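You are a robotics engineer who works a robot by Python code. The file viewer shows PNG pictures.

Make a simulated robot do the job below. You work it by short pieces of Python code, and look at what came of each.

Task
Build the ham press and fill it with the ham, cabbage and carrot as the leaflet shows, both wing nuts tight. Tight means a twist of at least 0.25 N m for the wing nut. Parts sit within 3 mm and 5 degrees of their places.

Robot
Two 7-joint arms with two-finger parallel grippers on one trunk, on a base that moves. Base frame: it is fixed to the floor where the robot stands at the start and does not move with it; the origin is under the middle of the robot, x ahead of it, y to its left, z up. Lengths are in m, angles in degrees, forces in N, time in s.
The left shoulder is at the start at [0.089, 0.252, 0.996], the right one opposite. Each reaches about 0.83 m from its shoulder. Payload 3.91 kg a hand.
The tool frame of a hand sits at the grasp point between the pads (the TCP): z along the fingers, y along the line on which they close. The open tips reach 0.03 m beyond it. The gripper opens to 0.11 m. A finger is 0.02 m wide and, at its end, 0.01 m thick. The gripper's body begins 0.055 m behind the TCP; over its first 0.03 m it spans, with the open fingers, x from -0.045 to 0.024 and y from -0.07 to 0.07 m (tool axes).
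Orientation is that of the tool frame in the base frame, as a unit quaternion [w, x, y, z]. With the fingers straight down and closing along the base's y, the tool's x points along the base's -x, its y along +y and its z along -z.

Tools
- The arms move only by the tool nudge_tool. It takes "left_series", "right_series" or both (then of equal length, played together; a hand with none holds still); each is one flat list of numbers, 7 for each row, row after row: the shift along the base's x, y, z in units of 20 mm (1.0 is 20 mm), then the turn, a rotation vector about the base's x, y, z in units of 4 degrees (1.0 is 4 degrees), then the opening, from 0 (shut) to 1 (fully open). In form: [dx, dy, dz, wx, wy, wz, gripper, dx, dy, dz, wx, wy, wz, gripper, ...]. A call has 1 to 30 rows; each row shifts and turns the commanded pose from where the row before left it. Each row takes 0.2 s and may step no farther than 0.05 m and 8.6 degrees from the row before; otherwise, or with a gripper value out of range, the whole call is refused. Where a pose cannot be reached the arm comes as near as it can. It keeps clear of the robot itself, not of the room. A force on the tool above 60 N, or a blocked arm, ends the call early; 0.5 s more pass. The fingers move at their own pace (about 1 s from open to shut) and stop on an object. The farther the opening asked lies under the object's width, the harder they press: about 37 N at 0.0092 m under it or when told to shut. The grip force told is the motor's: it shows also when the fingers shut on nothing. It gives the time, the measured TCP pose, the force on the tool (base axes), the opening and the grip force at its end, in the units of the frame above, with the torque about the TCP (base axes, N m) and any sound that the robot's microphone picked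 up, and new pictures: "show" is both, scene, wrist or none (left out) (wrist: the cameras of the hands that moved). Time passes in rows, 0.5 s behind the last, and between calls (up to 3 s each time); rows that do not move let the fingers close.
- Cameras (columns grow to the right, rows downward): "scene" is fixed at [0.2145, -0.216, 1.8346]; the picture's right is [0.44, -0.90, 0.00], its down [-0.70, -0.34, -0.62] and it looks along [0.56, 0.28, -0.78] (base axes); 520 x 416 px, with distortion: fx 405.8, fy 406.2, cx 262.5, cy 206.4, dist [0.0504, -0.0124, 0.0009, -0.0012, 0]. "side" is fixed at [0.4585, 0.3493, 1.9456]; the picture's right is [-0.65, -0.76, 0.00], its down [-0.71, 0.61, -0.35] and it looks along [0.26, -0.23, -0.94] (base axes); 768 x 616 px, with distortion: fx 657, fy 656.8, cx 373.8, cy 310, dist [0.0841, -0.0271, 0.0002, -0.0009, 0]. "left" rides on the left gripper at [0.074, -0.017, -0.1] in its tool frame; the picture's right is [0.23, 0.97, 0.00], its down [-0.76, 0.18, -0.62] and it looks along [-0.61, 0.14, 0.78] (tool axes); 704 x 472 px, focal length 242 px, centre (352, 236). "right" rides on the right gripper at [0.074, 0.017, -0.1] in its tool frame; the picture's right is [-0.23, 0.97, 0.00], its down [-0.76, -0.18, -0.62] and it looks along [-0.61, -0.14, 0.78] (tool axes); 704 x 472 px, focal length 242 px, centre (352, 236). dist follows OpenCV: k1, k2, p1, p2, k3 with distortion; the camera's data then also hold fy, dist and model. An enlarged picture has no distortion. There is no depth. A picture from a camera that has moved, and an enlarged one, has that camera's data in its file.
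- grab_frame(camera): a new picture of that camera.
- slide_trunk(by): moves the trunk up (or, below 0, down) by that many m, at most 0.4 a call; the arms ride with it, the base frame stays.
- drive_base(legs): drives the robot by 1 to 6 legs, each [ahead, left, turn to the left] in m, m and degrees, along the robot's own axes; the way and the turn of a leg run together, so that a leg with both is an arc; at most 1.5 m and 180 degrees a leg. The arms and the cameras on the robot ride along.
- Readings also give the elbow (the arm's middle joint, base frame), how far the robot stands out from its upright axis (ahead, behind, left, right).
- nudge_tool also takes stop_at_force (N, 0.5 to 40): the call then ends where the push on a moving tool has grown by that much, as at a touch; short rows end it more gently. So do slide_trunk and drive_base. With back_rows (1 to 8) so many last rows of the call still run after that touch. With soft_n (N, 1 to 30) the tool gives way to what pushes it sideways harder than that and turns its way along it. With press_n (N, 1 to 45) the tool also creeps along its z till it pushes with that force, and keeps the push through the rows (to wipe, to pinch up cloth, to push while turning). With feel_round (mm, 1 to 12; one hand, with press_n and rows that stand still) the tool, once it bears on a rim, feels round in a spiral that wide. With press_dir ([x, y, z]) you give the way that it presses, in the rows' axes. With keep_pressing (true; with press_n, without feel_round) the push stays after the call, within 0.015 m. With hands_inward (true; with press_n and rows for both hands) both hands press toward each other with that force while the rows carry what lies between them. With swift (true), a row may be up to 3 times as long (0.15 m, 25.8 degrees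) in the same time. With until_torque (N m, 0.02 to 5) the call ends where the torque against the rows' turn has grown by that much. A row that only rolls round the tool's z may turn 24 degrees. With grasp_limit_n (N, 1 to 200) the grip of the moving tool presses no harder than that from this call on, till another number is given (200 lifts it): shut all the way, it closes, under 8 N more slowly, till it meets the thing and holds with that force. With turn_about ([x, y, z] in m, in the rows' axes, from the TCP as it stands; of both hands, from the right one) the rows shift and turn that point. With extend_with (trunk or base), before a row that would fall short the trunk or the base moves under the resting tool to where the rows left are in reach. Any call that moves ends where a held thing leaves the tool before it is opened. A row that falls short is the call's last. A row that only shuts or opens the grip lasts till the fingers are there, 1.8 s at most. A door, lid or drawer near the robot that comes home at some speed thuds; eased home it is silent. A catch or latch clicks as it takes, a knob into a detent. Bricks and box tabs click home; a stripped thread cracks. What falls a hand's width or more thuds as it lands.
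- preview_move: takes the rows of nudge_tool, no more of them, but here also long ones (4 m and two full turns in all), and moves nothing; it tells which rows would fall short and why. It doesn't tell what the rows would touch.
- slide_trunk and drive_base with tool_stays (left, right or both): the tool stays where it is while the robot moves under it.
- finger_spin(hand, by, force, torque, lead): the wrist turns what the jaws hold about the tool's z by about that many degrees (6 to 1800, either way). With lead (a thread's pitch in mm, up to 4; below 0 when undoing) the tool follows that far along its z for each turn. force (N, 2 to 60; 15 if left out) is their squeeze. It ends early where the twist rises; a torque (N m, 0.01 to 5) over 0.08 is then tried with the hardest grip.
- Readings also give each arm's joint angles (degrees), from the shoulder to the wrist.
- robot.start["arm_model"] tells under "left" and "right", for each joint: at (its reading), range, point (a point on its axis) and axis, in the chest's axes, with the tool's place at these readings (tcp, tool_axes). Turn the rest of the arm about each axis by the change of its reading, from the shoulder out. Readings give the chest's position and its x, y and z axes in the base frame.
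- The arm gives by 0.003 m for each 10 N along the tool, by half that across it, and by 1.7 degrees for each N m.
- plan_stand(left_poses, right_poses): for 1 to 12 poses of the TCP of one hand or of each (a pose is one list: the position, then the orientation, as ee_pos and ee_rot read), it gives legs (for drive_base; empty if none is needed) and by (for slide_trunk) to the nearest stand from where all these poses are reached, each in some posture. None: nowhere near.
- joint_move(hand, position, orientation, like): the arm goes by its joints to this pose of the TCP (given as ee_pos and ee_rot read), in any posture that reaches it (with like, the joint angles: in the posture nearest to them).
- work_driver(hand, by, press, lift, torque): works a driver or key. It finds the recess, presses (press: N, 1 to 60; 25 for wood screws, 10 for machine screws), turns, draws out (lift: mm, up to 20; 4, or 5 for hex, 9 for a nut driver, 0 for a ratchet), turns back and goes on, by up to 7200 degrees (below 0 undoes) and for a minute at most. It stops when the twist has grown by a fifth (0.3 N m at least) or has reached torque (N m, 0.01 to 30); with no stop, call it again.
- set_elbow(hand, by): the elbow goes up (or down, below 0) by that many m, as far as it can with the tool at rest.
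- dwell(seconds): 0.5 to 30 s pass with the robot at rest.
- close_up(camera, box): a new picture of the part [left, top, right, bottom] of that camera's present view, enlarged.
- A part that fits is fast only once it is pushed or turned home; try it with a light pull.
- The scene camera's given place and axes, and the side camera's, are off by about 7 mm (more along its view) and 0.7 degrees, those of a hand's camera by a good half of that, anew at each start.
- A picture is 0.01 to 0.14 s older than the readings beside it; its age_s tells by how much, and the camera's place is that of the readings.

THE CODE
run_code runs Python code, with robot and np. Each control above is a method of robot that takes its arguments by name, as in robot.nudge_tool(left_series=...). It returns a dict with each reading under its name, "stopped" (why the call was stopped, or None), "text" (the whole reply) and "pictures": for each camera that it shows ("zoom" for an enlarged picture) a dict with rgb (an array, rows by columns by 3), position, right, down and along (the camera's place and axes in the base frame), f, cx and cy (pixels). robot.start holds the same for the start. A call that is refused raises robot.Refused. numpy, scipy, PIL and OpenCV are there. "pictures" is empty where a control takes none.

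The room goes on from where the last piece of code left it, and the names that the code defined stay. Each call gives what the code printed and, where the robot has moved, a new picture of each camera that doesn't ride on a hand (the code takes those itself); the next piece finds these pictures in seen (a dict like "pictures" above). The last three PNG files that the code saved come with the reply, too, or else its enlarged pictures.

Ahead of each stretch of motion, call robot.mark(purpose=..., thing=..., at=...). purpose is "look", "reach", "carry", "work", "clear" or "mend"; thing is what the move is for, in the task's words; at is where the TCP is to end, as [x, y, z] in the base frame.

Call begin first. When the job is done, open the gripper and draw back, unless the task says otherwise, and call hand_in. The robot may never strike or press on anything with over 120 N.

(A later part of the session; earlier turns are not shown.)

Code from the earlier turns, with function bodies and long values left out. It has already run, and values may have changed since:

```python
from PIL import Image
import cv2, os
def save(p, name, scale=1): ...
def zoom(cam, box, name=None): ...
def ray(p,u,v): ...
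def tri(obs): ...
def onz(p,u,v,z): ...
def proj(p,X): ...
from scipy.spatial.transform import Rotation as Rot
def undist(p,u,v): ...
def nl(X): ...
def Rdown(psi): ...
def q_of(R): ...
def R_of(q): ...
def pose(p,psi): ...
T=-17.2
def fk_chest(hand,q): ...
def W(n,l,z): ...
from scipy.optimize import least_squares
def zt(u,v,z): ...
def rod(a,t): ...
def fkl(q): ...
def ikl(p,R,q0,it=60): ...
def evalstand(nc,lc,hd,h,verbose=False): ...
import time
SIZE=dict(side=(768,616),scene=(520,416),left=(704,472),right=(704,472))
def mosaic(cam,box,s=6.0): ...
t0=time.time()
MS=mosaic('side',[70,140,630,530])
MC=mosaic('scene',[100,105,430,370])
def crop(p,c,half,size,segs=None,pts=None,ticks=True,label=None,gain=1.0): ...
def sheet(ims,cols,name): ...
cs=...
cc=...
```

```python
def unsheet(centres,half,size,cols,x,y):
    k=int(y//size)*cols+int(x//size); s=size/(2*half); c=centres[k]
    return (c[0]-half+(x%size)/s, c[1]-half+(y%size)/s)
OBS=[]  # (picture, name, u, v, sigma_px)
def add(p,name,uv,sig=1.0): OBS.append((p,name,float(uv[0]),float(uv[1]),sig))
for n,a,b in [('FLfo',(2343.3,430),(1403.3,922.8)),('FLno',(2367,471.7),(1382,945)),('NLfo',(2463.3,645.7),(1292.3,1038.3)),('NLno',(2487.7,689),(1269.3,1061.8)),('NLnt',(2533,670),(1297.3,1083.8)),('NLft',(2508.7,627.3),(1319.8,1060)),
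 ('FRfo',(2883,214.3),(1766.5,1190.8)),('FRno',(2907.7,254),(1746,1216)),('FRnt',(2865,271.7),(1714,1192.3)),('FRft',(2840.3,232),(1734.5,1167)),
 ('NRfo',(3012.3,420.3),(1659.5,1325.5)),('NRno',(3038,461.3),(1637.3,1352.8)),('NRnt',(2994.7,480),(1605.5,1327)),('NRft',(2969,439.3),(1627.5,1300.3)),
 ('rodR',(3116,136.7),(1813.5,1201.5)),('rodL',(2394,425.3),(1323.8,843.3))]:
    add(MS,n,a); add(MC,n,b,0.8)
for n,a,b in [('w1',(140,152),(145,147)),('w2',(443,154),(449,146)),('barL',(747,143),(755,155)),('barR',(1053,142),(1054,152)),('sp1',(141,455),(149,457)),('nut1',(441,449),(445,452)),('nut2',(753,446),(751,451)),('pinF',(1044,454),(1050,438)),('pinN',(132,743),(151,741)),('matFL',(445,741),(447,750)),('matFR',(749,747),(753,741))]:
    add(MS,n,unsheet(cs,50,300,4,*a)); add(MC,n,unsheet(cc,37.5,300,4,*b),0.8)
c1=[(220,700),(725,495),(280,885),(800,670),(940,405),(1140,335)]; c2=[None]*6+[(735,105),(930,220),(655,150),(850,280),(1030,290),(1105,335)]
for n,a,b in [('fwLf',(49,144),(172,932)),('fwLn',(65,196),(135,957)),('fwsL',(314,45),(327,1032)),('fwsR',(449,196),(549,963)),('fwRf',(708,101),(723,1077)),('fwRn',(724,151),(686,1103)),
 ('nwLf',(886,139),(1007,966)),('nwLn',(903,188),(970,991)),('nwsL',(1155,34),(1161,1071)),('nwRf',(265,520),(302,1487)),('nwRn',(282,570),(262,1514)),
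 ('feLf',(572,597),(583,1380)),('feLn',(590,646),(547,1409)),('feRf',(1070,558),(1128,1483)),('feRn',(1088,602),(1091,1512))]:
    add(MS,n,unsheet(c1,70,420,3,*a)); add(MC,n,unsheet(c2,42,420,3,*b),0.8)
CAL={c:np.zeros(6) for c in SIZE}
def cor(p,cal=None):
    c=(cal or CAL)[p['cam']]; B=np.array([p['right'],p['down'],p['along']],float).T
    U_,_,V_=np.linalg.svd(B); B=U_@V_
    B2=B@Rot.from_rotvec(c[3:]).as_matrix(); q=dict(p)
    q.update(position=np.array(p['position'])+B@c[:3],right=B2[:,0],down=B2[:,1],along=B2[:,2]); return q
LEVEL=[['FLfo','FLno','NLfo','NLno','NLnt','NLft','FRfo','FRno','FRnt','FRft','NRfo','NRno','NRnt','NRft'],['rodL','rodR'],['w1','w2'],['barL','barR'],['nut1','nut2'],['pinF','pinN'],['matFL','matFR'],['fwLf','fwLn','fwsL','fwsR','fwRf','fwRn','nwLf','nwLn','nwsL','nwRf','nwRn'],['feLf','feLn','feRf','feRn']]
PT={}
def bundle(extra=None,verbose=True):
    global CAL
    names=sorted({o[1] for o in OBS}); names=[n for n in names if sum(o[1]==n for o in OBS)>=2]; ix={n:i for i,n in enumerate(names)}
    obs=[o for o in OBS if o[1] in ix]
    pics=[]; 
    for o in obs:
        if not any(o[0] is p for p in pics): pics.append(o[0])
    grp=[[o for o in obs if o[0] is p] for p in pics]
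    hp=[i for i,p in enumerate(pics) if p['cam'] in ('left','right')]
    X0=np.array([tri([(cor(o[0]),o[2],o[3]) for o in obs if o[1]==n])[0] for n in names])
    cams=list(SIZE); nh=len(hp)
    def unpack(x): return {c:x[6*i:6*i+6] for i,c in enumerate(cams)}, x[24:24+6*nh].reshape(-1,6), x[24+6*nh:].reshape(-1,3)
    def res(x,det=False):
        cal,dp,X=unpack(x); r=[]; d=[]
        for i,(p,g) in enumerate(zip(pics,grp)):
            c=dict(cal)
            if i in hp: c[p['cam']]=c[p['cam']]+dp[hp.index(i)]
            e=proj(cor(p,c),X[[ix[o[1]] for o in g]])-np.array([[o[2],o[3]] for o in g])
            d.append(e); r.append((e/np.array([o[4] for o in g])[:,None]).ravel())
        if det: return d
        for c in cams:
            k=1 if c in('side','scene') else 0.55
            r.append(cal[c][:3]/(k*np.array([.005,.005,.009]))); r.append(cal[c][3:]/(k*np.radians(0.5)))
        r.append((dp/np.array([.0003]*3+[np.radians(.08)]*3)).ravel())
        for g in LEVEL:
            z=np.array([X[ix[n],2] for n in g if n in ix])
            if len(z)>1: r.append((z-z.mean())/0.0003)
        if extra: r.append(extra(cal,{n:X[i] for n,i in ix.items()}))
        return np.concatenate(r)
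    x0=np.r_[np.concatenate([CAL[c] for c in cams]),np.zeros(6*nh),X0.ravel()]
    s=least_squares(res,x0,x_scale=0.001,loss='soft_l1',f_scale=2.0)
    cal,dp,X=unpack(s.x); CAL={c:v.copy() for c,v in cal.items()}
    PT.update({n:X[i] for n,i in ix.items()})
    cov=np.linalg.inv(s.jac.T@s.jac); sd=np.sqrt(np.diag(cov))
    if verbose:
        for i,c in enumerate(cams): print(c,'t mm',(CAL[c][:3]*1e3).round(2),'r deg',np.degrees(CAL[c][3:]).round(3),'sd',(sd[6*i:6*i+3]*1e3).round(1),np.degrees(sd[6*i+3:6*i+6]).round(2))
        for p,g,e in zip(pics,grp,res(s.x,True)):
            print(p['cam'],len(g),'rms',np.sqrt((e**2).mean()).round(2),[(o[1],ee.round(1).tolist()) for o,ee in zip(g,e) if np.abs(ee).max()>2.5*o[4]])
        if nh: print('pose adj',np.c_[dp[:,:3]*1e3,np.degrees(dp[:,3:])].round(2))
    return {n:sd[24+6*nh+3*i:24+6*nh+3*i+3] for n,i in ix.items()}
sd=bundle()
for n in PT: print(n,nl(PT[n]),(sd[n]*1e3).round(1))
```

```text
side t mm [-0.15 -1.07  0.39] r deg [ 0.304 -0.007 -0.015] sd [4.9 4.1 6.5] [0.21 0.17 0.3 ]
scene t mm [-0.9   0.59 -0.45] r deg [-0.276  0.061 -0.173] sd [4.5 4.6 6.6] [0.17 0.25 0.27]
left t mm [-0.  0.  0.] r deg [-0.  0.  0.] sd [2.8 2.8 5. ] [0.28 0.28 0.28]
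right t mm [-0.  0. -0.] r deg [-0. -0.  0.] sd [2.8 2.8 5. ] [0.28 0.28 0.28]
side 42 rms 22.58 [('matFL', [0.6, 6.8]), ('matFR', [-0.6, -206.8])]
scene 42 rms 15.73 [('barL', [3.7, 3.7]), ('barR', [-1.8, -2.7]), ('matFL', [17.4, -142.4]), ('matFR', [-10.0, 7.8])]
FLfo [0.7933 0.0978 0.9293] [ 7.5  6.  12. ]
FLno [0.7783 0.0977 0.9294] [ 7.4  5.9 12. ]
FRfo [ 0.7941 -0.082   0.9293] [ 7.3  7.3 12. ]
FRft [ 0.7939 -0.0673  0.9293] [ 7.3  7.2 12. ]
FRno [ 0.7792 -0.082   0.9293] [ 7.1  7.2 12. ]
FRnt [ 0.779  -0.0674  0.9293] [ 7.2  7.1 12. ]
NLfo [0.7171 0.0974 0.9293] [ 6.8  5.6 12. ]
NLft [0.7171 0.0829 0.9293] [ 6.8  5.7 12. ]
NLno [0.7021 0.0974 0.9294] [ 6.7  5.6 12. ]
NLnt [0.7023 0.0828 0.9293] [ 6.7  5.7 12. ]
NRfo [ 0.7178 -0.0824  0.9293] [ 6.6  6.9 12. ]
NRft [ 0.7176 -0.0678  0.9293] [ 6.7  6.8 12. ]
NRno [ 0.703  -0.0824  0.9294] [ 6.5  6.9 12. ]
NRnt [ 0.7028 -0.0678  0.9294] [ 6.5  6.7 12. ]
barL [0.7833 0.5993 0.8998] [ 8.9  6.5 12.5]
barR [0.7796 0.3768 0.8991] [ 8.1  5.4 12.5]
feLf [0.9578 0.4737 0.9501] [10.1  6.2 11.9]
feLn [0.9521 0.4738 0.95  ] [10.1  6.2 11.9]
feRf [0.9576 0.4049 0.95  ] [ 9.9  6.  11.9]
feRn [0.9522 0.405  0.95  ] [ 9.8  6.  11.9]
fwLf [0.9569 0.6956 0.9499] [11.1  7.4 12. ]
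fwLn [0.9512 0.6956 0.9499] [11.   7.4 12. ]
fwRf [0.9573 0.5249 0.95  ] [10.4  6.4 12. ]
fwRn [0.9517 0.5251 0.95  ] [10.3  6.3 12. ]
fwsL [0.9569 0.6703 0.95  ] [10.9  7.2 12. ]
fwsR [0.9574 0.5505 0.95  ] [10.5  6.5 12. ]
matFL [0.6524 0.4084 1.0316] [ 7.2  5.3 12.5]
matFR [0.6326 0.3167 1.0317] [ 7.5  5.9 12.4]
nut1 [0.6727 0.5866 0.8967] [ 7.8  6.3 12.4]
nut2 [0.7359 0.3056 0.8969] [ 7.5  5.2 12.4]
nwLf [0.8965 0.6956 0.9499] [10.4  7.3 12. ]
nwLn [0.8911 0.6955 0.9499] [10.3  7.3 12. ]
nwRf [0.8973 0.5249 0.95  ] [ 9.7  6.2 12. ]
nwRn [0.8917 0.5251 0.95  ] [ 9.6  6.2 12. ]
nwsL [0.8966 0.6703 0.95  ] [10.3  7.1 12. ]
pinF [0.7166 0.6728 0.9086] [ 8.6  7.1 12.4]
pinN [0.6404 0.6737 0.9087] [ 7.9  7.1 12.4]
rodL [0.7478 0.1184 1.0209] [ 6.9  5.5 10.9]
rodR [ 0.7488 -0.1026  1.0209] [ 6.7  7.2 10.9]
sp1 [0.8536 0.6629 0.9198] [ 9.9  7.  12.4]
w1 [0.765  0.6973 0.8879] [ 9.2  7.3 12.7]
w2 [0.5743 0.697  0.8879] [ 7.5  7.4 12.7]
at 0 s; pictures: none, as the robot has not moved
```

```python
OBS=[o for o in OBS if not o[1].startswith('mat')]
add(MS,'matF',unsheet(cs,50,300,4,445,741)); add(MC,'matF',unsheet(cc,37.5,300,4,753,741),0.8)
LEVEL=[g for g in LEVEL if g[0] not in('barL','matFL')]
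PT.clear()
sd=bundle()
for n in PT: print(n,nl(PT[n]))
```

```text
side t mm [-0.16 -0.99 -0.54] r deg [ 0.26  -0.053  0.045] sd [4.9 4.1 6.5] [0.21 0.17 0.3 ]
scene t mm [-0.74  0.7   0.28] r deg [-0.159 -0.086 -0.082] sd [4.5 4.6 6.6] [0.17 0.25 0.27]
left t mm [ 0. -0.  0.] r deg [ 0. -0. -0.] sd [2.8 2.8 5. ] [0.28 0.28 0.28]
right t mm [ 0. -0. -0.] r deg [ 0. -0.  0.] sd [2.8 2.8 5. ] [0.28 0.28 0.28]
side 41 rms 0.17 []
scene 41 rms 0.19 []
FLfo [0.7909 0.1003 0.9331]
FLno [0.7759 0.1002 0.9331]
FRfo [ 0.7914 -0.0788  0.933 ]
FRft [ 0.7912 -0.0641  0.9331]
FRno [ 0.7766 -0.0788  0.933 ]
FRnt [ 0.7764 -0.0642  0.9331]
NLfo [0.715  0.1    0.9331]
NLft [0.7149 0.0855 0.9331]
NLno [0.7    0.0999 0.9331]
NLnt [0.7002 0.0854 0.9331]
NRfo [ 0.7155 -0.0791  0.9331]
NRft [ 0.7153 -0.0646  0.9331]
NRno [ 0.7007 -0.0791  0.9331]
NRnt [ 0.7006 -0.0646  0.9331]
barL [0.7783 0.5988 0.911 ]
barR [0.7787 0.3786 0.9001]
feLf [0.9547 0.4748 0.9547]
feLn [0.9491 0.4749 0.9547]
feRf [0.9544 0.4062 0.9547]
feRn [0.9491 0.4063 0.9547]
fwLf [0.9538 0.6957 0.9553]
fwLn [0.948  0.6958 0.9552]
fwRf [0.954  0.5256 0.9553]
fwRn [0.9484 0.5259 0.9553]
fwsL [0.9537 0.6705 0.9553]
fwsR [0.9541 0.5512 0.9553]
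matF [0.7018 0.3999 0.8937]
nut1 [0.6709 0.5875 0.9016]
nut2 [0.7336 0.3074 0.9017]
nwLf [0.8936 0.6957 0.9553]
nwLn [0.8882 0.6956 0.9553]
nwRf [0.8942 0.5257 0.9553]
nwRn [0.8886 0.5259 0.9553]
nwsL [0.8937 0.6705 0.9553]
pinF [0.7144 0.6732 0.9143]
pinN [0.6386 0.6741 0.9143]
rodL [0.7458 0.1205 1.024 ]
rodR [ 0.7464 -0.0996  1.024 ]
sp1 [0.8508 0.6631 0.9255]
w1 [0.7625 0.6975 0.8938]
w2 [0.5727 0.6974 0.8938]
at 0 s; pictures: none, as the robot has not moved
```

```python
cm=[(1425,1345),(1800,1485),(1060,1465),(1225,1115),(1110,1875),(1350,1535),(1555,1720),(1900,1535),(985,920),(1245,665),(1500,580),(1800,750),(1310,325),(1630,225),(440,1460),(660,1370),(780,1735),(550,1830),(585,1580),(1935,1090)]
sheet([crop(MS,c,75,300,gain=1.2) for c in cm],5,'a.png')
cm2=[(505,580),(712,580),(290,685),(500,715),(440,835),(790,445),(972,495),(1088,590),(1068,750),(1200,450),(1345,560),(250,470),(325,530),(490,425),(365,425),(635,275)]
sheet([crop(MC,c,50,300,gain=1.2) for c in cm2],4,'b.png')
```

```text
at 0 s; pictures: a.png, b.png
```

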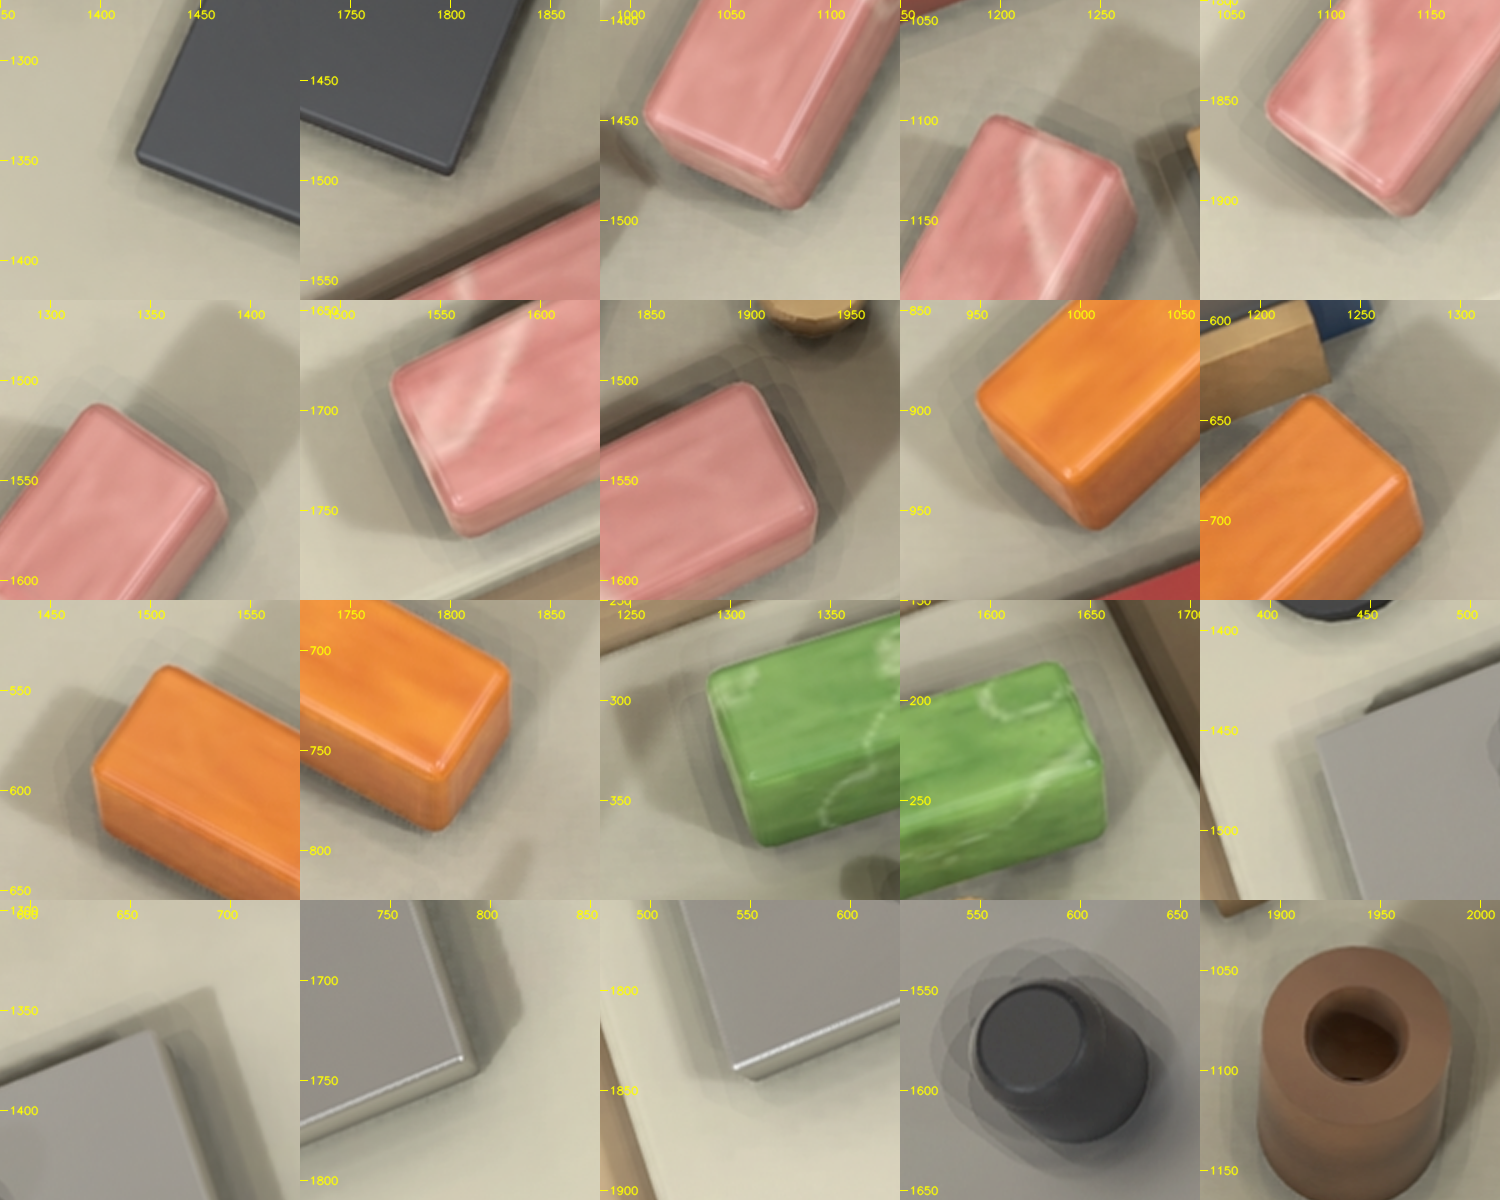

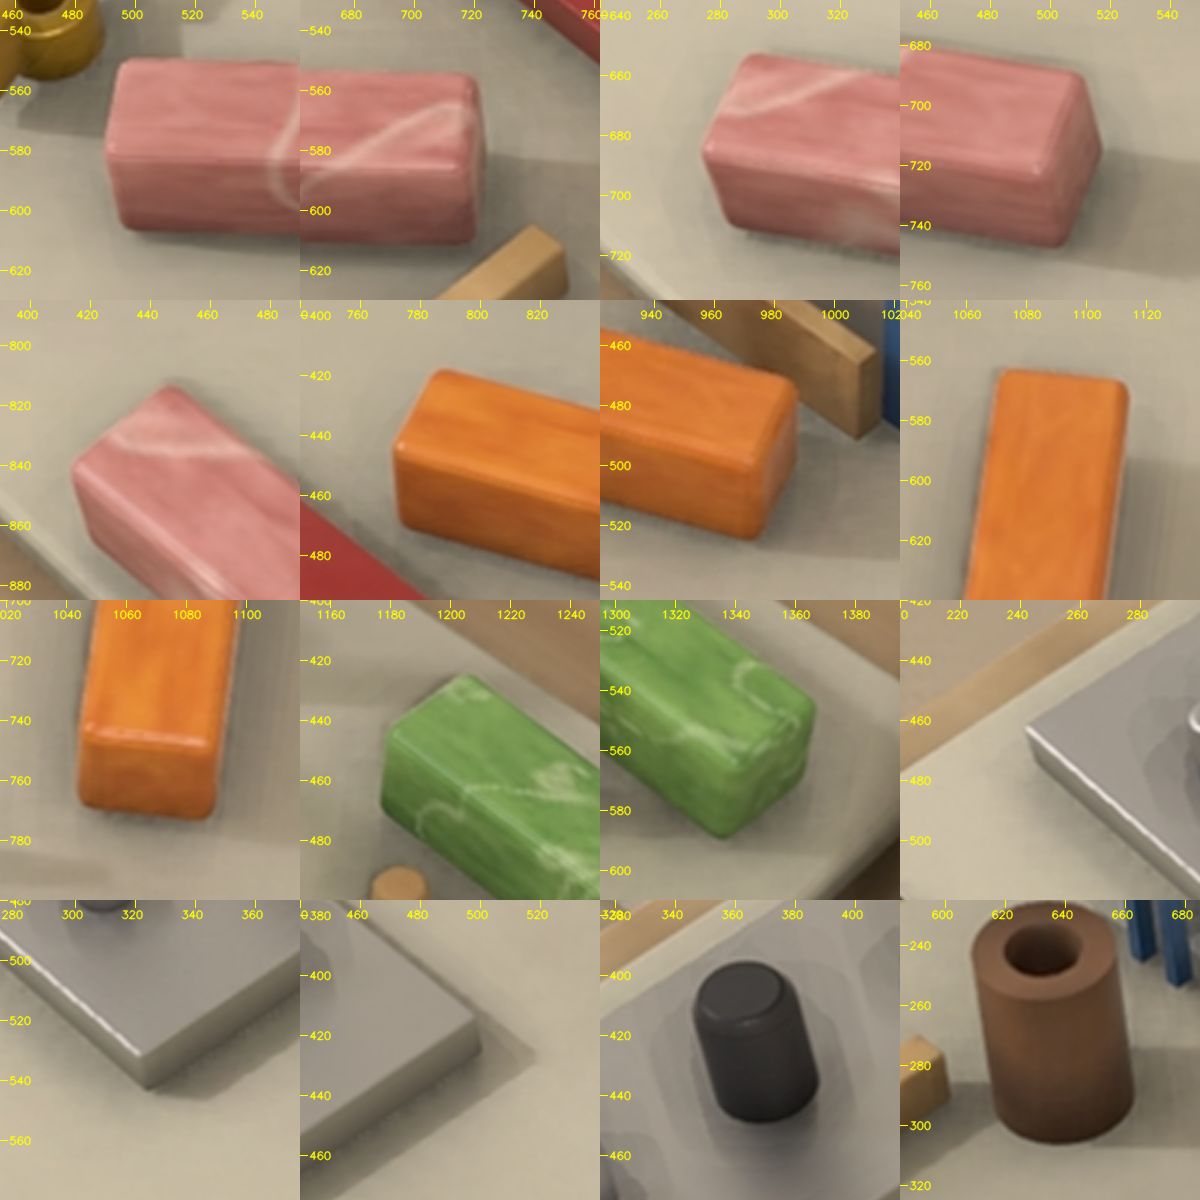

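```python
from scipy.ndimage import map_coordinates
from scipy.spatial import ConvexHull
def boxpts(c,yaw,L,Wd,H,Rm=None):
    # c: centre (base frame), yaw: long axis direction in the table frame
    Rm=Rot.from_euler('z',yaw+T,degrees=True).as_matrix() if Rm is None else Rm
    return np.array([c+Rm@np.array([a*L/2,b*Wd/2,d*H/2]) for a in(-1,1) for b in(-1,1) for d in(-1,1)])
BE=[(0,1),(2,3),(4,5),(6,7),(0,2),(1,3),(4,6),(5,7),(0,4),(1,5),(2,6),(3,7)]
def boxsegs(*a,**k):
    P=boxpts(*a,**k); return [P[list(e)] for e in BE]
def lab(p):
    if '_lab' not in p: p['_lab']=cv2.GaussianBlur(cv2.cvtColor(p['rgb'],cv2.COLOR_RGB2LAB).astype(np.float32),(0,0),0.8)
    return p['_lab']
def findedge(p,uv,nrm,w,wts=(1,2,2)):
    t=np.arange(-w,w+.01,0.25); P=uv[None]+t[:,None]*nrm[None]-0.5; tg=np.array([-nrm[1],nrm[0]])
    I=lab(p); v=0
    for o in(-1.5,0,1.5):
        Q=P+o*tg; v=v+np.stack([map_coordinates(I[...,k],[Q[:,1],Q[:,0]],order=1,mode='nearest')*wts[k] for k in range(3)],1)/3
    g=np.linalg.norm(v[4:]-v[:-4],axis=1); tt=t[2:-2]; i=int(np.argmax(g))
    m=(np.abs(tt-tt[i])<=1.5)&(g>0.6*g[i]); return uv+nrm*(tt[m]*g[m]).sum()/g[m].sum(), g[i]
def fitbox(pics,fn,x0,r=0.002,ws=(10,5,3),wts=(1,2,2),mask=None,prior=None,gmin=4):
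    # fn(x) -> 8 corner points of the box shrunk by r
    x=np.array(x0,float); x00=x.copy()
    for w in ws:
        data=[]
        for ip,p in enumerate(pics):
            P=fn(x); uv=proj(p,P); hv=ConvexHull(uv).vertices; cen=uv.mean(0)
            for a,b in zip(hv,np.roll(hv,-1)):
                d=uv[b]-uv[a]; Ln=np.linalg.norm(d)
                if Ln<8: continue
                nr=np.array([d[1],-d[0]])/Ln; sg=np.sign(nr@(uv[a]-cen)); nr*=sg
                for s in np.linspace(0.15,0.85,int(np.clip(Ln/8,2,14))):
                    X=P[a]+s*(P[b]-P[a]); rp=r*p['f']/((X-p['position'])@p['along']); q=proj(p,X)+rp*nr
                    if not(w<q[0]<p['rgb'].shape[1]-w and w<q[1]<p['rgb'].shape[0]-w): continue
                    if mask and not mask(ip,X,q): continue
                    e,g=findedge(p,q,nr,w,wts)
                    if g>gmin: data.append((ip,a,b,sg,e,rp))
        def res(x):
            P=fn(x); UV=[proj(p,P) for p in pics]; o=[]
            for ip,a,b,sg,e,rp in data:
                uv=UV[ip]; d=uv[b]-uv[a]; nr=sg*np.array([d[1],-d[0]])/np.linalg.norm(d); o.append(nr@(e-uv[a])-rp)
            if prior is not None: o+=list((x-x00)/np.array(prior))
            return np.array(o)
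        s=least_squares(res,x,loss='cauchy',f_scale=0.7,x_scale=np.maximum(np.abs(x)*0,1e-3)); x=s.x
    e=res(x); return x,float(np.median(np.abs(e))),len(e)
cMS,cMC=cor(MS),cor(MC)
ZTRAY=0.890
OBJ={}
ini=dict(ham1=(.692,.512,-46),ham2=(.576,.528,-57),ham3=(.542,.40,-87),car1=(.835,.466,-67),car2=(.812,.31,-143),cab=(.951,.31,-94))
for k,(n,l,y) in ini.items():
    r=0.002
    fn=lambda x: boxpts(W(x[0],x[1],ZTRAY+x[5]/2),x[2]*100,x[3]-2*r,x[4]-2*r,x[5]-2*r)
    mask=(lambda ip,X,q: not(ip==1 and nl(X)[1]<0.40)) if k=='ham3' else None
    x,e,m=fitbox([cMS,cMC],fn,[n,l,y/100,.112,.022,.018],r,ws=(22,14,8,4,3),wts=(0.3,2,2),mask=mask); OBJ[k]=x; print(k,x,round(e,2),m)
r=0.0005
fn=lambda x: boxpts(W(x[0],x[1],ZTRAY+x[5]/2),x[2]*100,x[3]-2*r,x[4]-2*r,x[5]-2*r)
x,e,m=fitbox([cMS,cMC],fn,[.636,.384,-1.35,.111,.066,.004],r,ws=(22,14,8,4,3),mask=lambda ip,X,q: not(ip==1 and q[1]>790)); OBJ['mat']=x; print('mat',x,e,m)
x,e,m=fitbox([cMS,cMC],fn,[.6765,.6736,-.007,.114,.066,.01],r,ws=(10,6,4,3)); OBJ['lid']=x; print('lid',x,e,m)
def segsof(k): x=OBJ[k]; return boxsegs(W(x[0],x[1],ZTRAY+x[5]/2),x[2]*100,x[3],x[4],x[5])
sg=sum([segsof(k) for k in OBJ],[])
sheet([crop(cMS,(1200,1050),(900,900),1300,segs=sg)],1,'a.png')
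sheet([crop(cMC,(800,600),(620,330),1300,segs=sg)],1,'b.png')
```

```text
ham1 [ 0.6968  0.5123 -0.4809  0.1119  0.0216  0.021 ] 0.2 84
ham2 [ 0.5794  0.5299 -0.5808  0.1121  0.0215  0.0214] 0.14 85
ham3 [ 0.545   0.4004 -0.8735  0.1121  0.0218  0.0211] 0.13 68
car1 [ 0.8401  0.4665 -0.6652  0.1117  0.0216  0.0206] 0.21 86
car2 [ 0.8175  0.3087 -1.4436  0.1114  0.0213  0.0212] 0.22 86
cab [ 0.9593  0.307  -0.9372  0.1117  0.0218  0.0203] 0.17 84
mat [ 0.6383  0.382  -1.3533  0.1156  0.0718  0.0041] 0.12211780358322577 80
lid [ 0.678   0.6747 -0.0071  0.1105  0.0666  0.0098] 0.13667294131599905 105
at 0 s; pictures: a.png, b.png
```

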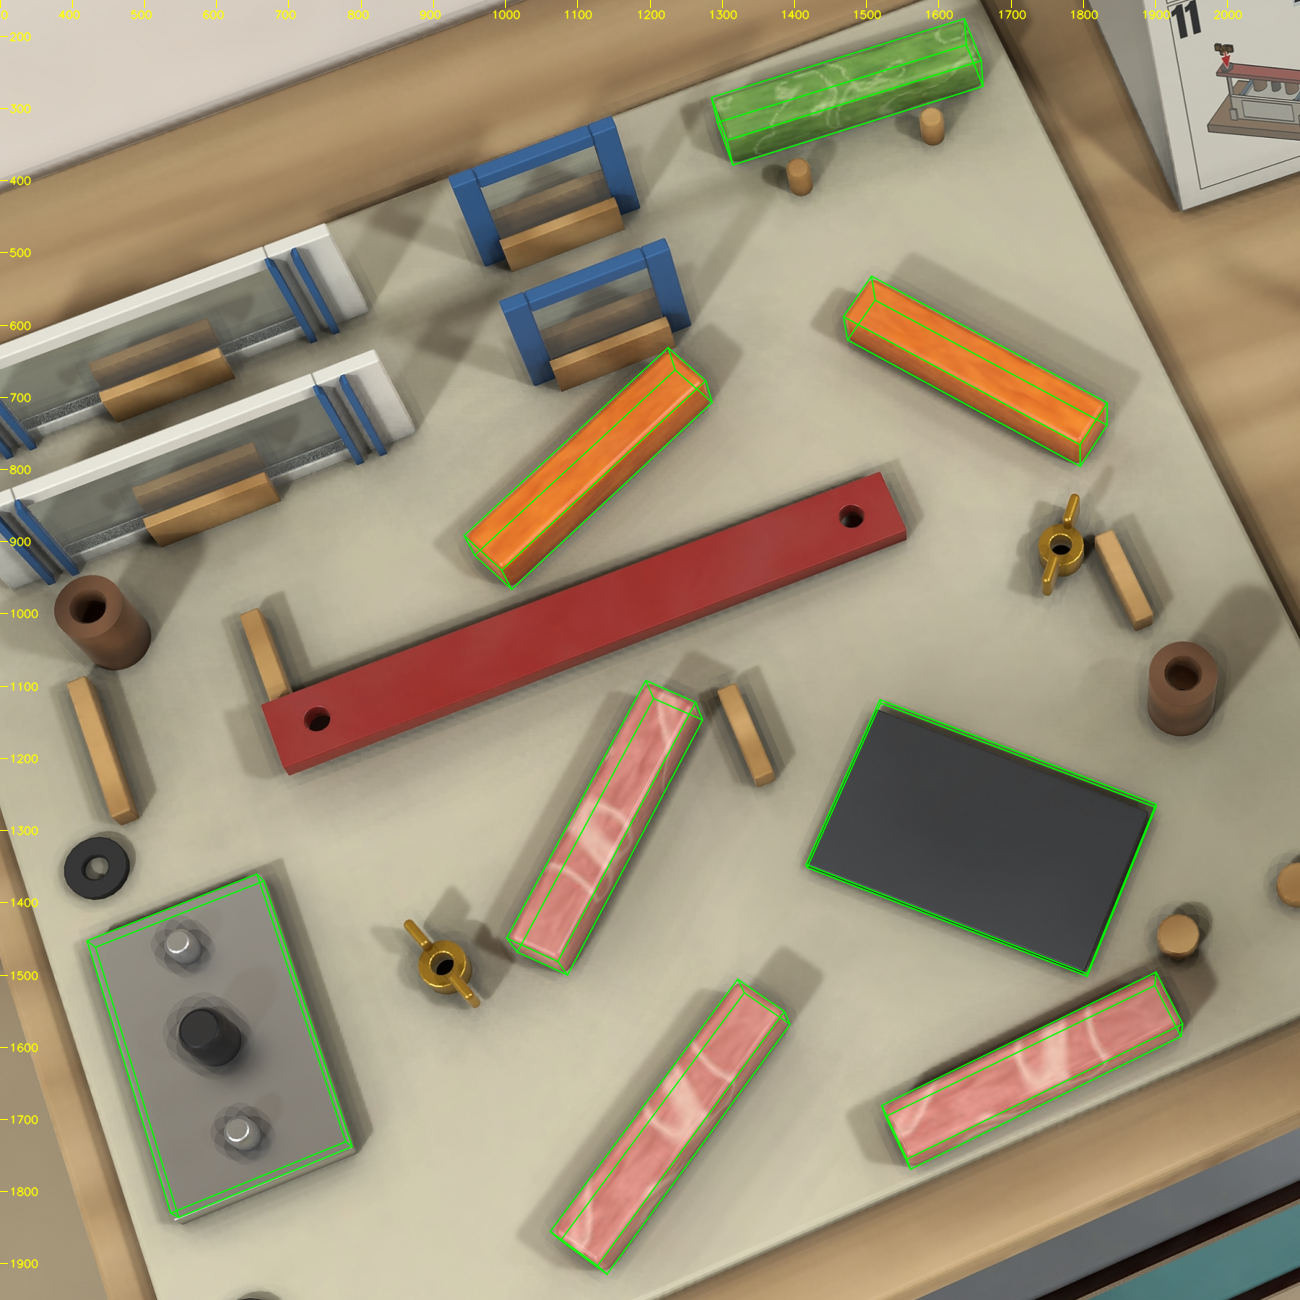

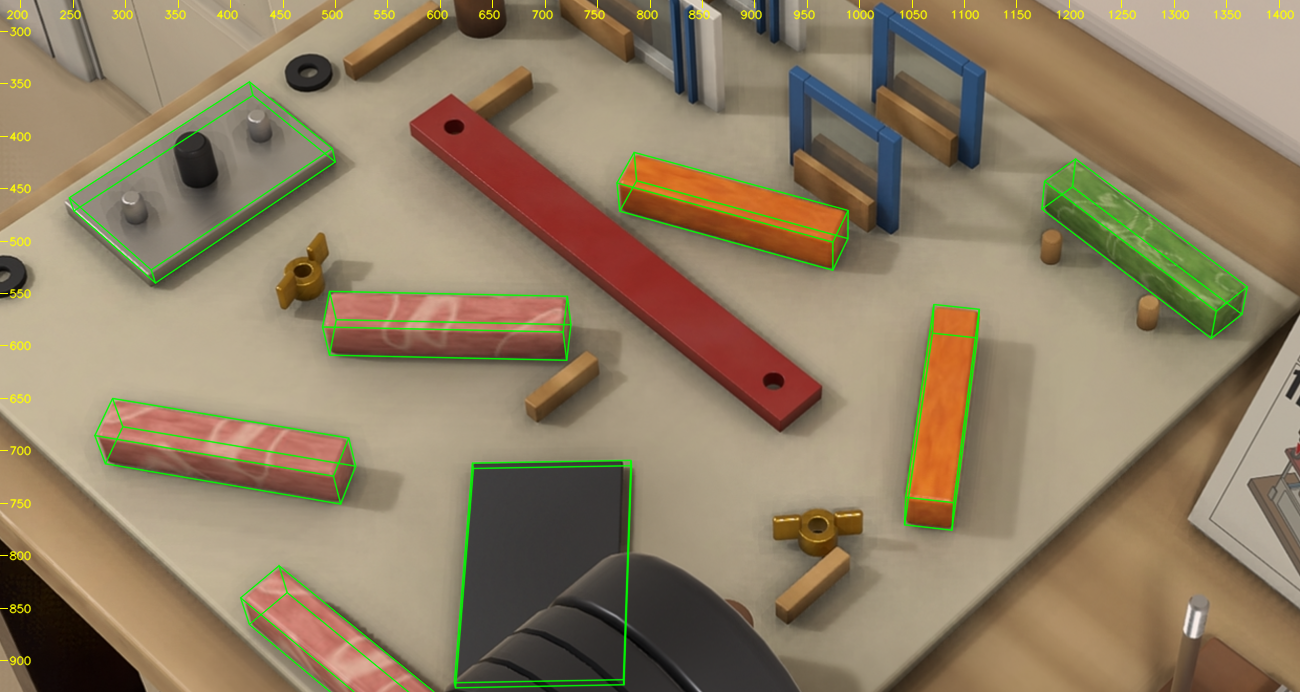

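```python
def rect(P):
    P=np.array([nl(x) for x in P]); c=P.mean(0); a=(P[1]-P[0]+P[2]-P[3])/2; b=(P[3]-P[0]+P[2]-P[1])/2
    return c,np.linalg.norm(a),np.linalg.norm(b),np.degrees(np.arctan2(a[1],a[0])),np.degrees(np.arctan2(b[1],b[0]))
print('mat',rect([onz(cMS,*uv,0.8937) for uv in [(1513.3,1131.5),(1890,1274),(1801,1496),(1417,1346)]]))
lc=[tri([(cMS,*a),(cMC,*b)]) for a,b in [((541.5,1839),unsheet(cm2,50,300,4,1026,728)),((787,1739),unsheet(cm2,50,300,4,139,1057)),((664,1359),unsheet(cm2,50,300,4,477,1016))]]
print([(nl(x),np.round(e,4)) for x,e in lc])
zl=np.mean([x[2] for x,e in lc]); print('lid',rect([onz(cMS,*uv,zl) for uv in [(541.5,1839),(423,1453.5),(664,1359),(787,1739)]]))
X,e=tri([(cMS,*unsheet(cm,75,300,5,1030,1038)),(cMC,*unsheet(cm2,50,300,4,741,990))]); print('knob top',nl(X),e)
print('sp2',nl(onz(cMS,*unsheet(cm,75,300,5,1357,1032),PT['sp1'][2])))
k=1/cMS['f']
print('spacer od',189/2*k*(onz(cMS,1938,1081,.9255)-cMS['position'])@cMS['along'],'id',104/2*k*(onz(cMS,1938,1081,.9255)-cMS['position'])@cMS['along'])
def dia(px,X): return px*k*((X-cMS['position'])@cMS['along'])
print('knob',dia(138/2,W(.676,.674,.9)),'pin',dia(122/3,W(.64,.674,.9)),'washer od',dia(275/3,PT['w2']),'id',dia(121/3,PT['w2']),'barhole',dia(105/3,PT['barR']),'rod',dia(83/3,PT['rodL']),'nut hub',dia(187/3,PT['nut2']),'nut hole',dia(90/3,PT['nut2']))
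# channel feet on the board
for n,uv in [('NLno',(2420+150/3,610+378/3)),('FRnt',(2792+141/3,200+381/3)),('NRnt',(2922+128/3,400+395/3))]:
    o,d=ray(cMS,*uv); t=((PT[n]-o)[:2]@d[:2])/(d[:2]@d[:2]); print(n,'foot',nl(o+t*d))
for n,uv in [('NLnt',(1240+199/4,1028+366/4)),('FRnt',(1682+57/4,1155+286/4)),('NRnt',(1575+57/4,1288+286/4))]:
    o,d=ray(cMC,*uv); t=((PT[n]-o)[:2]@d[:2])/(d[:2]@d[:2]); print(n,'foot',nl(o+t*d))
sheet([crop(cMS,c,70,420) for c in [(370,930),(820,760),(310,765),(770,590),(1050,660),(1225,570)]]+[crop(cMC,c,42,420) for c in [(665,230),(845,350),(1025,470),(820,330),(950,350),(1025,400)]],3,'a.png')
```

```text
mat (array([0.6376, 0.3838, 0.8937]), np.float64(0.11403485397839229), np.float64(0.06759015969167256), np.float64(-135.3689126786523), np.float64(134.7670917727271))
[(array([0.6203, 0.7083, 0.8993]), array([0.0001, 0.0001])), (array([0.6195, 0.6408, 0.8994]), array([0., 0.])), (array([0.7322, 0.6384, 0.9003]), array([0.0002, 0.0002]))]
lid (array([0.6763, 0.6736, 0.8997]), np.float64(0.11287271796842828), np.float64(0.06784238138587312), np.float64(-0.9345793276239348), np.float64(-90.75139575096817))
knob top [0.6765 0.6741 0.9239] [np.float64(2.72032466495199e-06), np.float64(2.720324664852724e-06)]
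sp2 [0.6574 0.2895 0.9255]
spacer od 0.02594553627769546 id 0.014276908851218666
knob 0.018519909033853428 pin 0.010795071616226228 washer od 0.02388453788360759 id 0.01050919666878734 barhole 0.010056600581778033 rod 0.007317576437996363 nut hub 0.01781497083414696 nut hole 0.008574050134081423
NLno foot [0.7    0.0999 0.9014]
FRnt foot [ 0.7764 -0.0642  0.9016]
NRnt foot [ 0.7005 -0.0647  0.9013]
NLnt foot [0.7002 0.0852 0.9015]
FRnt foot [ 0.7764 -0.0644  0.9017]
NRnt foot [ 0.7006 -0.0647  0.9012]
at 0 s; pictures: a.png
```

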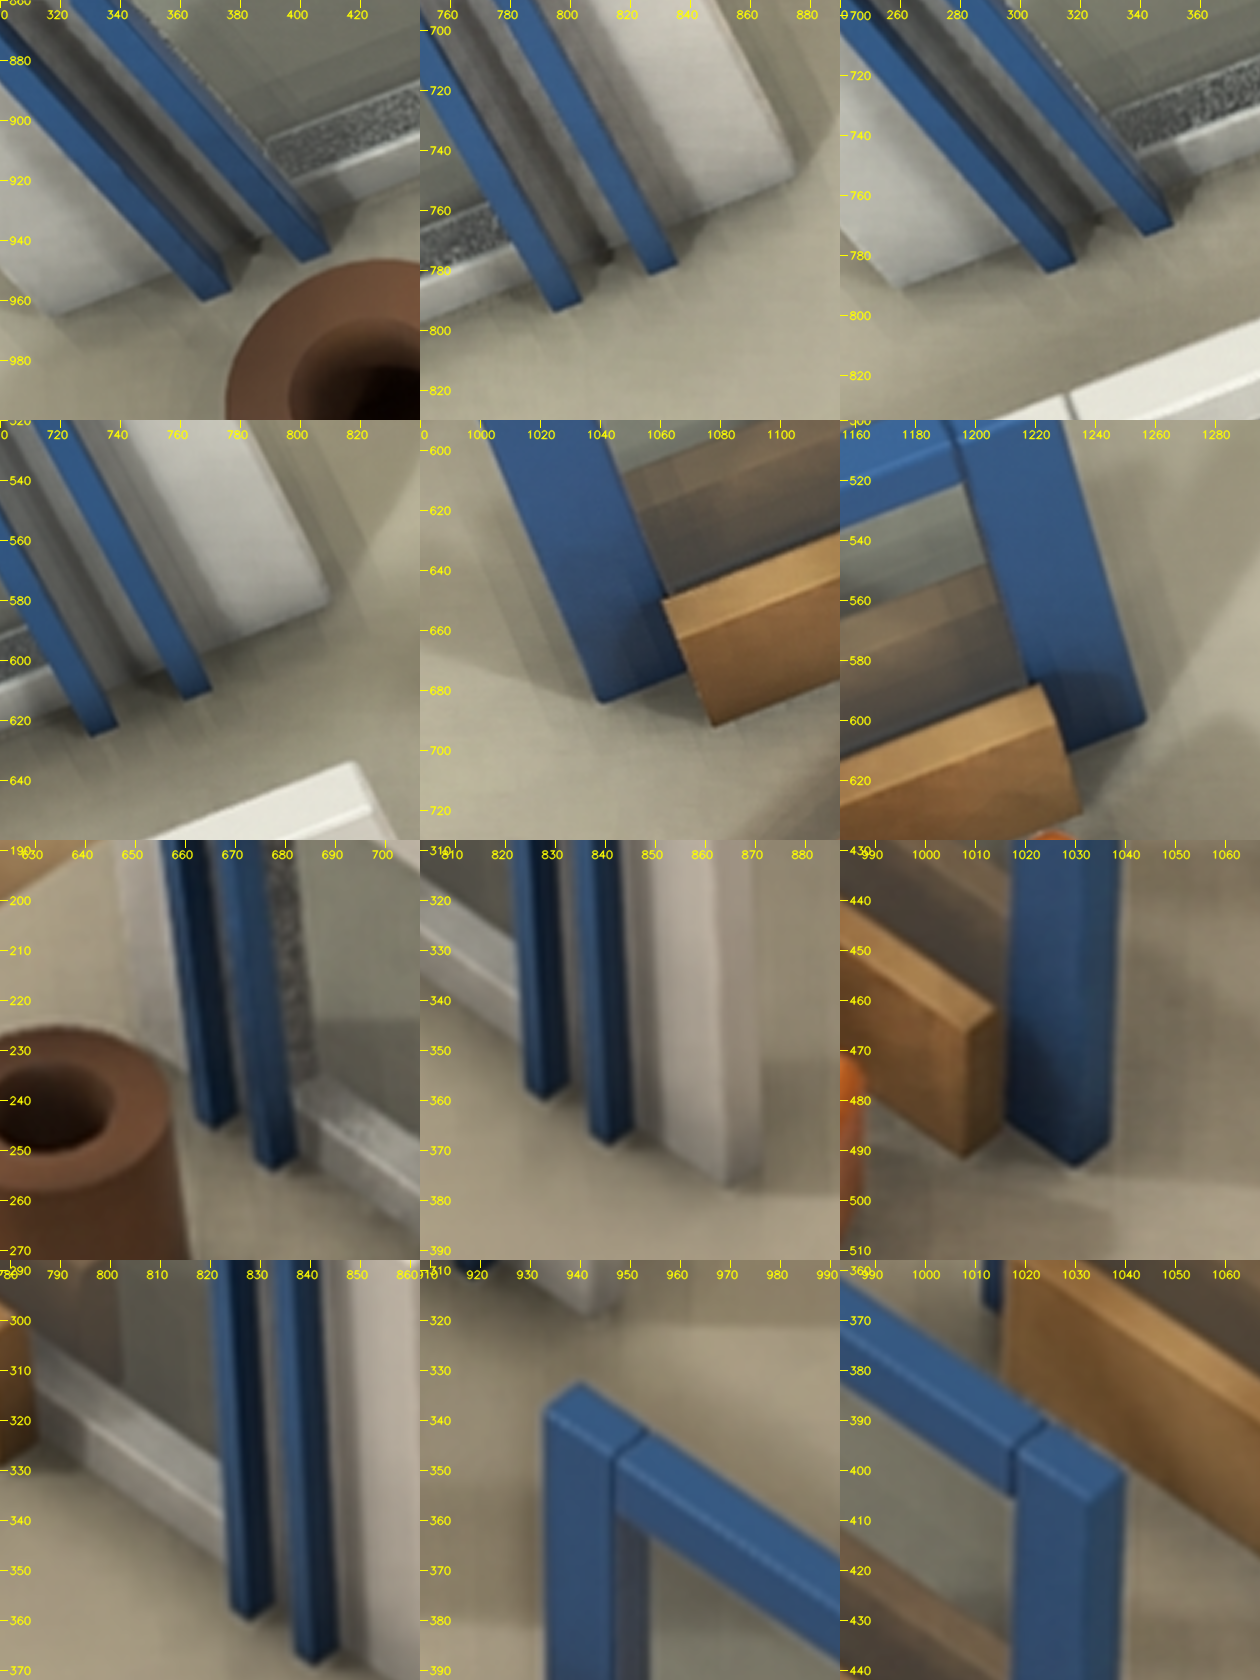

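```python
c3=[(370,930),(820,760),(310,765),(770,590),(1050,660),(1225,570)]+[(665,230),(845,350),(1025,470),(820,330),(950,350),(1025,400)]
def us(x,y): return unsheet(c3,70 if y<840 else 42,420,3,x,y)
for n,a,b in [('nw outerL rail -l corner',(232,290),(214,1131)),('nw innerL -l',(331,250),(273,1171)),('nw innerR -l',(582,301),(544,1102)),('nw outerR -l',(677,266),(610,1146)),('ne bot R',(1147,720),(1074,1168))]:
    X,e=tri([(cMS,*us(*a)),(cMC,*us(*b))]); print(n,nl(X),np.round(e,4))
for n,a in [('oL+',(203,301)),('oL-',(232,290)),('iL+',(302,263)),('iL-',(331,250)),('iR+',(554,312)),('iR-',(582,301)),('oR+',(649,276)),('oR-',(677,266)),('wall L bottom',(50,317)),('wall R bottom',(796,175)),('ne L',(601,704)),('ne R',(1147,720)),('holder',(713,727))]:
    print(n,nl(onz(cMS,*us(*a),0.890)))
for n,a in [('neLf',(581,1381)),('neLn',(543,1409)),('neRf',(1127,1473)),('neRn',(1088,1502))]:
    uv=us(*a); add(MC,n,uv,0.8); print(n,nl(onz(cMC,*uv,0.9547)))
```

```text
nw outerL rail -l corner [0.884  0.6788 0.8897] [0.0001 0.0001]
nw innerL -l [0.8839 0.6688 0.8901] [0.0001 0.0001]
nw innerR -l [0.8844 0.5497 0.8894] [0. 0.]
nw outerR -l [0.8846 0.54   0.8892] [0.0002 0.0002]
ne bot R [0.8887 0.4062 0.89  ] [0.0001 0.0001]
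oL+ [0.8837 0.6816 0.89  ]
oL- [0.8837 0.6787 0.89  ]
iL+ [0.8837 0.6718 0.89  ]
iL- [0.8839 0.6689 0.89  ]
iR+ [0.8841 0.5525 0.89  ]
iR- [0.8841 0.5496 0.89  ]
oR+ [0.884  0.5428 0.89  ]
oR- [0.884  0.5399 0.89  ]
wall L bottom [0.888  0.6955 0.89  ]
wall R bottom [0.8885 0.5261 0.89  ]
ne L [0.8885 0.4748 0.89  ]
ne R [0.8888 0.4062 0.89  ]
holder [0.8817 0.4656 0.89  ]
neLf [0.8947 0.4748 0.9547]
neLn [0.8892 0.4748 0.9547]
neRf [0.8945 0.4061 0.9547]
neRn [0.889  0.4062 0.9547]
at 0 s; pictures: none, as the robot has not moved
```

```python
def shot(cam,box=None,s=3.0):
    if box is None:
        p=dict(robot.grab_frame(camera=cam)['pictures'][cam]); p['cam']=cam; return p
    return mosaic(cam,box,s)
H0=mosaic('left',[0,60,704,340],3.0)
H0['tcp']=(np.array(robot.start['left_ee_pos']),R_of(robot.start['left_ee_rot']))
def toolpts(p,P): t,R=p['tcp']; return np.asarray(P)@R.T+t
def fingersegs(p,w):
    sg=[]
    for s in(-1,1):
        y=s*w/2
        sg.append(toolpts(p,[[-.01,y,-.03],[-.01,y,.03],[.01,y,.03],[.01,y,-.03]]))
        sg.append(toolpts(p,[[.01,y,.03],[.01,y+s*.01,.03],[-.01,y+s*.01,.03],[-.01,y,.03]]))
        sg.append(toolpts(p,[[.01,y+s*.01,.03],[.01,y+s*.01,-.03]]))
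    return sg
c=proj(H0,toolpts(H0,[0,-.06,.0])); c2=proj(H0,toolpts(H0,[0,.06,.0]))
sheet([crop(H0,c,230,700,segs=fingersegs(H0,.11)),crop(H0,c2,230,700,segs=fingersegs(H0,.11))],2,'a.png')
F1=zoom('scene',[70,215,157,285]); F2=zoom('side',[590,285,718,400])
sheet([F1['rgb'],F2['rgb']],2,'b.png')
print(robot.start['left_ee_rot'],H0['position'],H0['f'])
```

```text
[-0.001, 0.0, 1.0, -0.001] [0.3849 0.265  1.2049] 724.9
at 0 s; pictures: a.png, b.png
```

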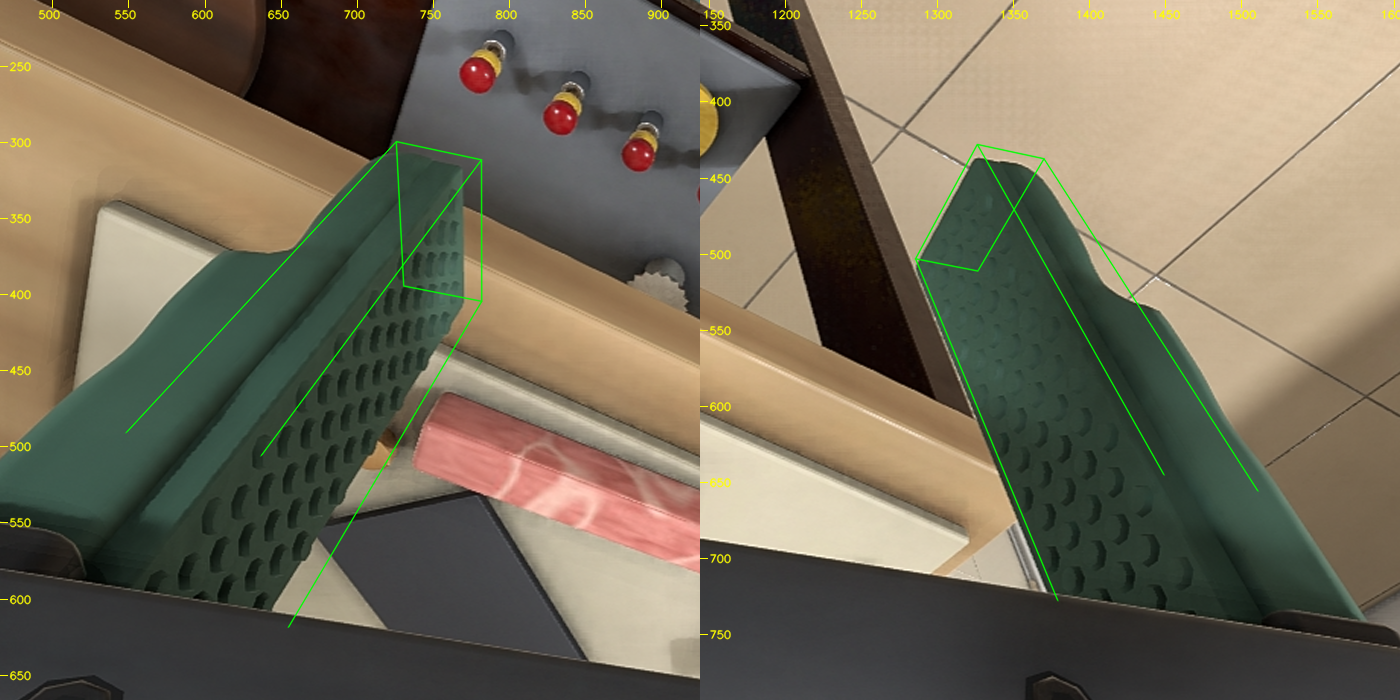

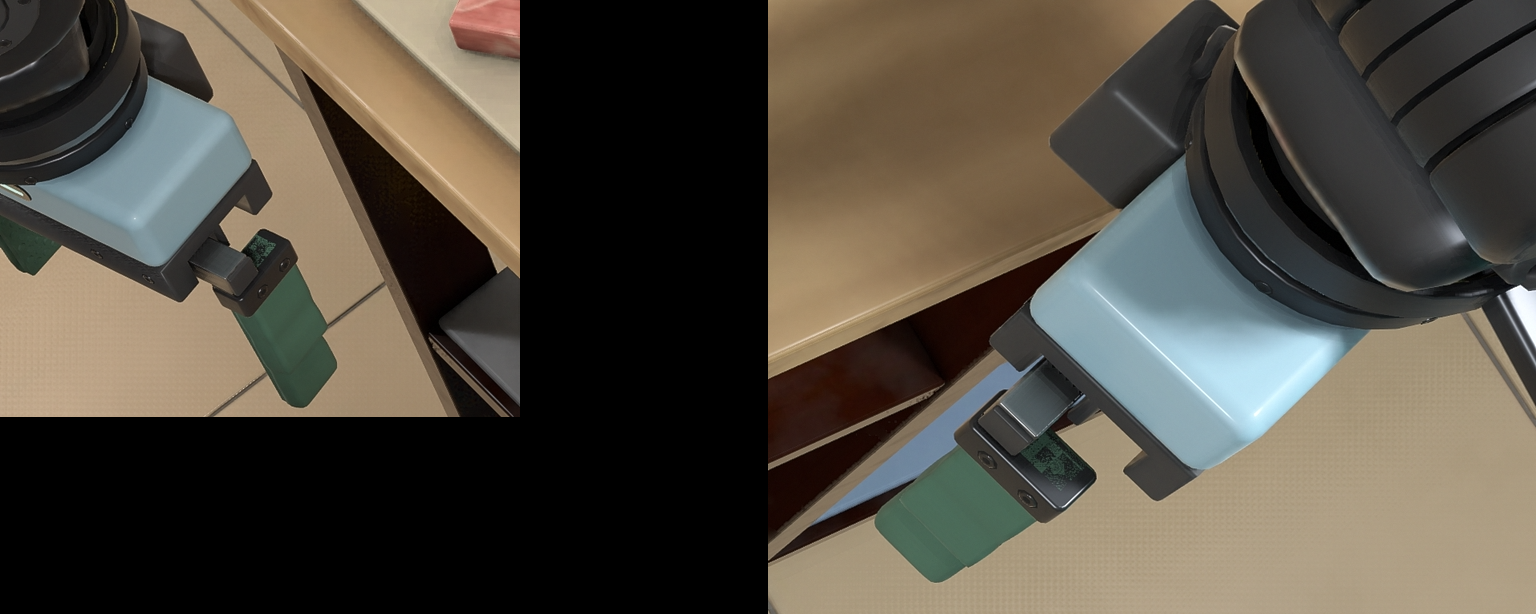

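```python
ST=dict(robot.start)
def upd(r):
    for k,v in r.items():
        if k not in('pictures',): ST[k]=v
    return r
def cur(hand='left'): return np.array(ST[hand+'_ee_pos'],float), R_of(ST[hand+'_ee_rot'])
def phi_of(R):
    x=-R[:,0]; return (np.degrees(np.arctan2(x[1],x[0]))-T+180)%360-180
def rep(r,hand='left'):
    p,R=cur(hand)
    print('t',r.get('clock'),'stopped:',r.get('stopped'),'| nl',nl(p),'phi %.2f'%phi_of(R),'tilt',np.degrees(np.arcsin(nl(R[:,2])[:2])).round(2),'F',nl(np.array(ST[hand+'_wrist_force'],float)).round(1),'M',nl(np.array(ST[hand+'_moment'],float)).round(2),'w',ST[hand+'_gripper_width'],'g',ST[hand+'_grasp_force'])
    print('   q',ST[hand+'_joint angles'],'elbow',nl(np.array(ST[hand+'_elbow'])).round(3),[l for l in r['text'].split('\n') if not any(l.startswith(k) for k in('clock','left_','right_','trunk','robot x','stands','chest'))])
robot.mark(purpose='reach',thing='long wall',at=[float(v) for v in W(.891,.611,.97)])
r=upd(robot.slide_trunk(by=0.18,tool_stays='both')); print(r['text'])
```

```text
clock: 3.3
left_ee_pos: [0.4578, 0.2828, 1.1035]
left_ee_rot: [-0.002, 0.0, 1.0, -0.001]
left_wrist_force: [-0.5, 0.4, 0.6]
left_moment: [-0.01, 0.0, 0.0]
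left_gripper_width: 0.1101
left_grasp_force: 0.1
left_joint angles: [-11.5, 137.8, 36.6, 108.6, 124.6, -71.9, 41.8]
left_elbow: [0.2204, 0.4624, 1.3748]
right_ee_pos: [0.4275, -0.0636, 1.1829]
right_ee_rot: [0.0, 0.0, 1.0, 0.001]
right_wrist_force: [0.9, -0.3, -0.4]
right_moment: [0.0, -0.02, 0.02]
right_gripper_width: 0.1101
right_grasp_force: 0.0
right_joint angles: [144.9, 22.6, -94.7, 98.4, -59.8, 93.3, -104.5]
right_elbow: [0.3266, -0.3519, 1.3416]
trunk travel left (down, up): [-0.435, 0.08]
robot x, y, heading: [0.0036, -0.0014, -0.2]
stands out: [0.511, 0.28, 0.543, 0.414]
chest position: [0.0367, 0.001, 1.1811]
chest axes: [[0.9205, 0.0, -0.3907], [0.0, 1.0, 0.0], [0.3907, 0.0, 0.9205]]
at 3 s; pictures: scene, side
```

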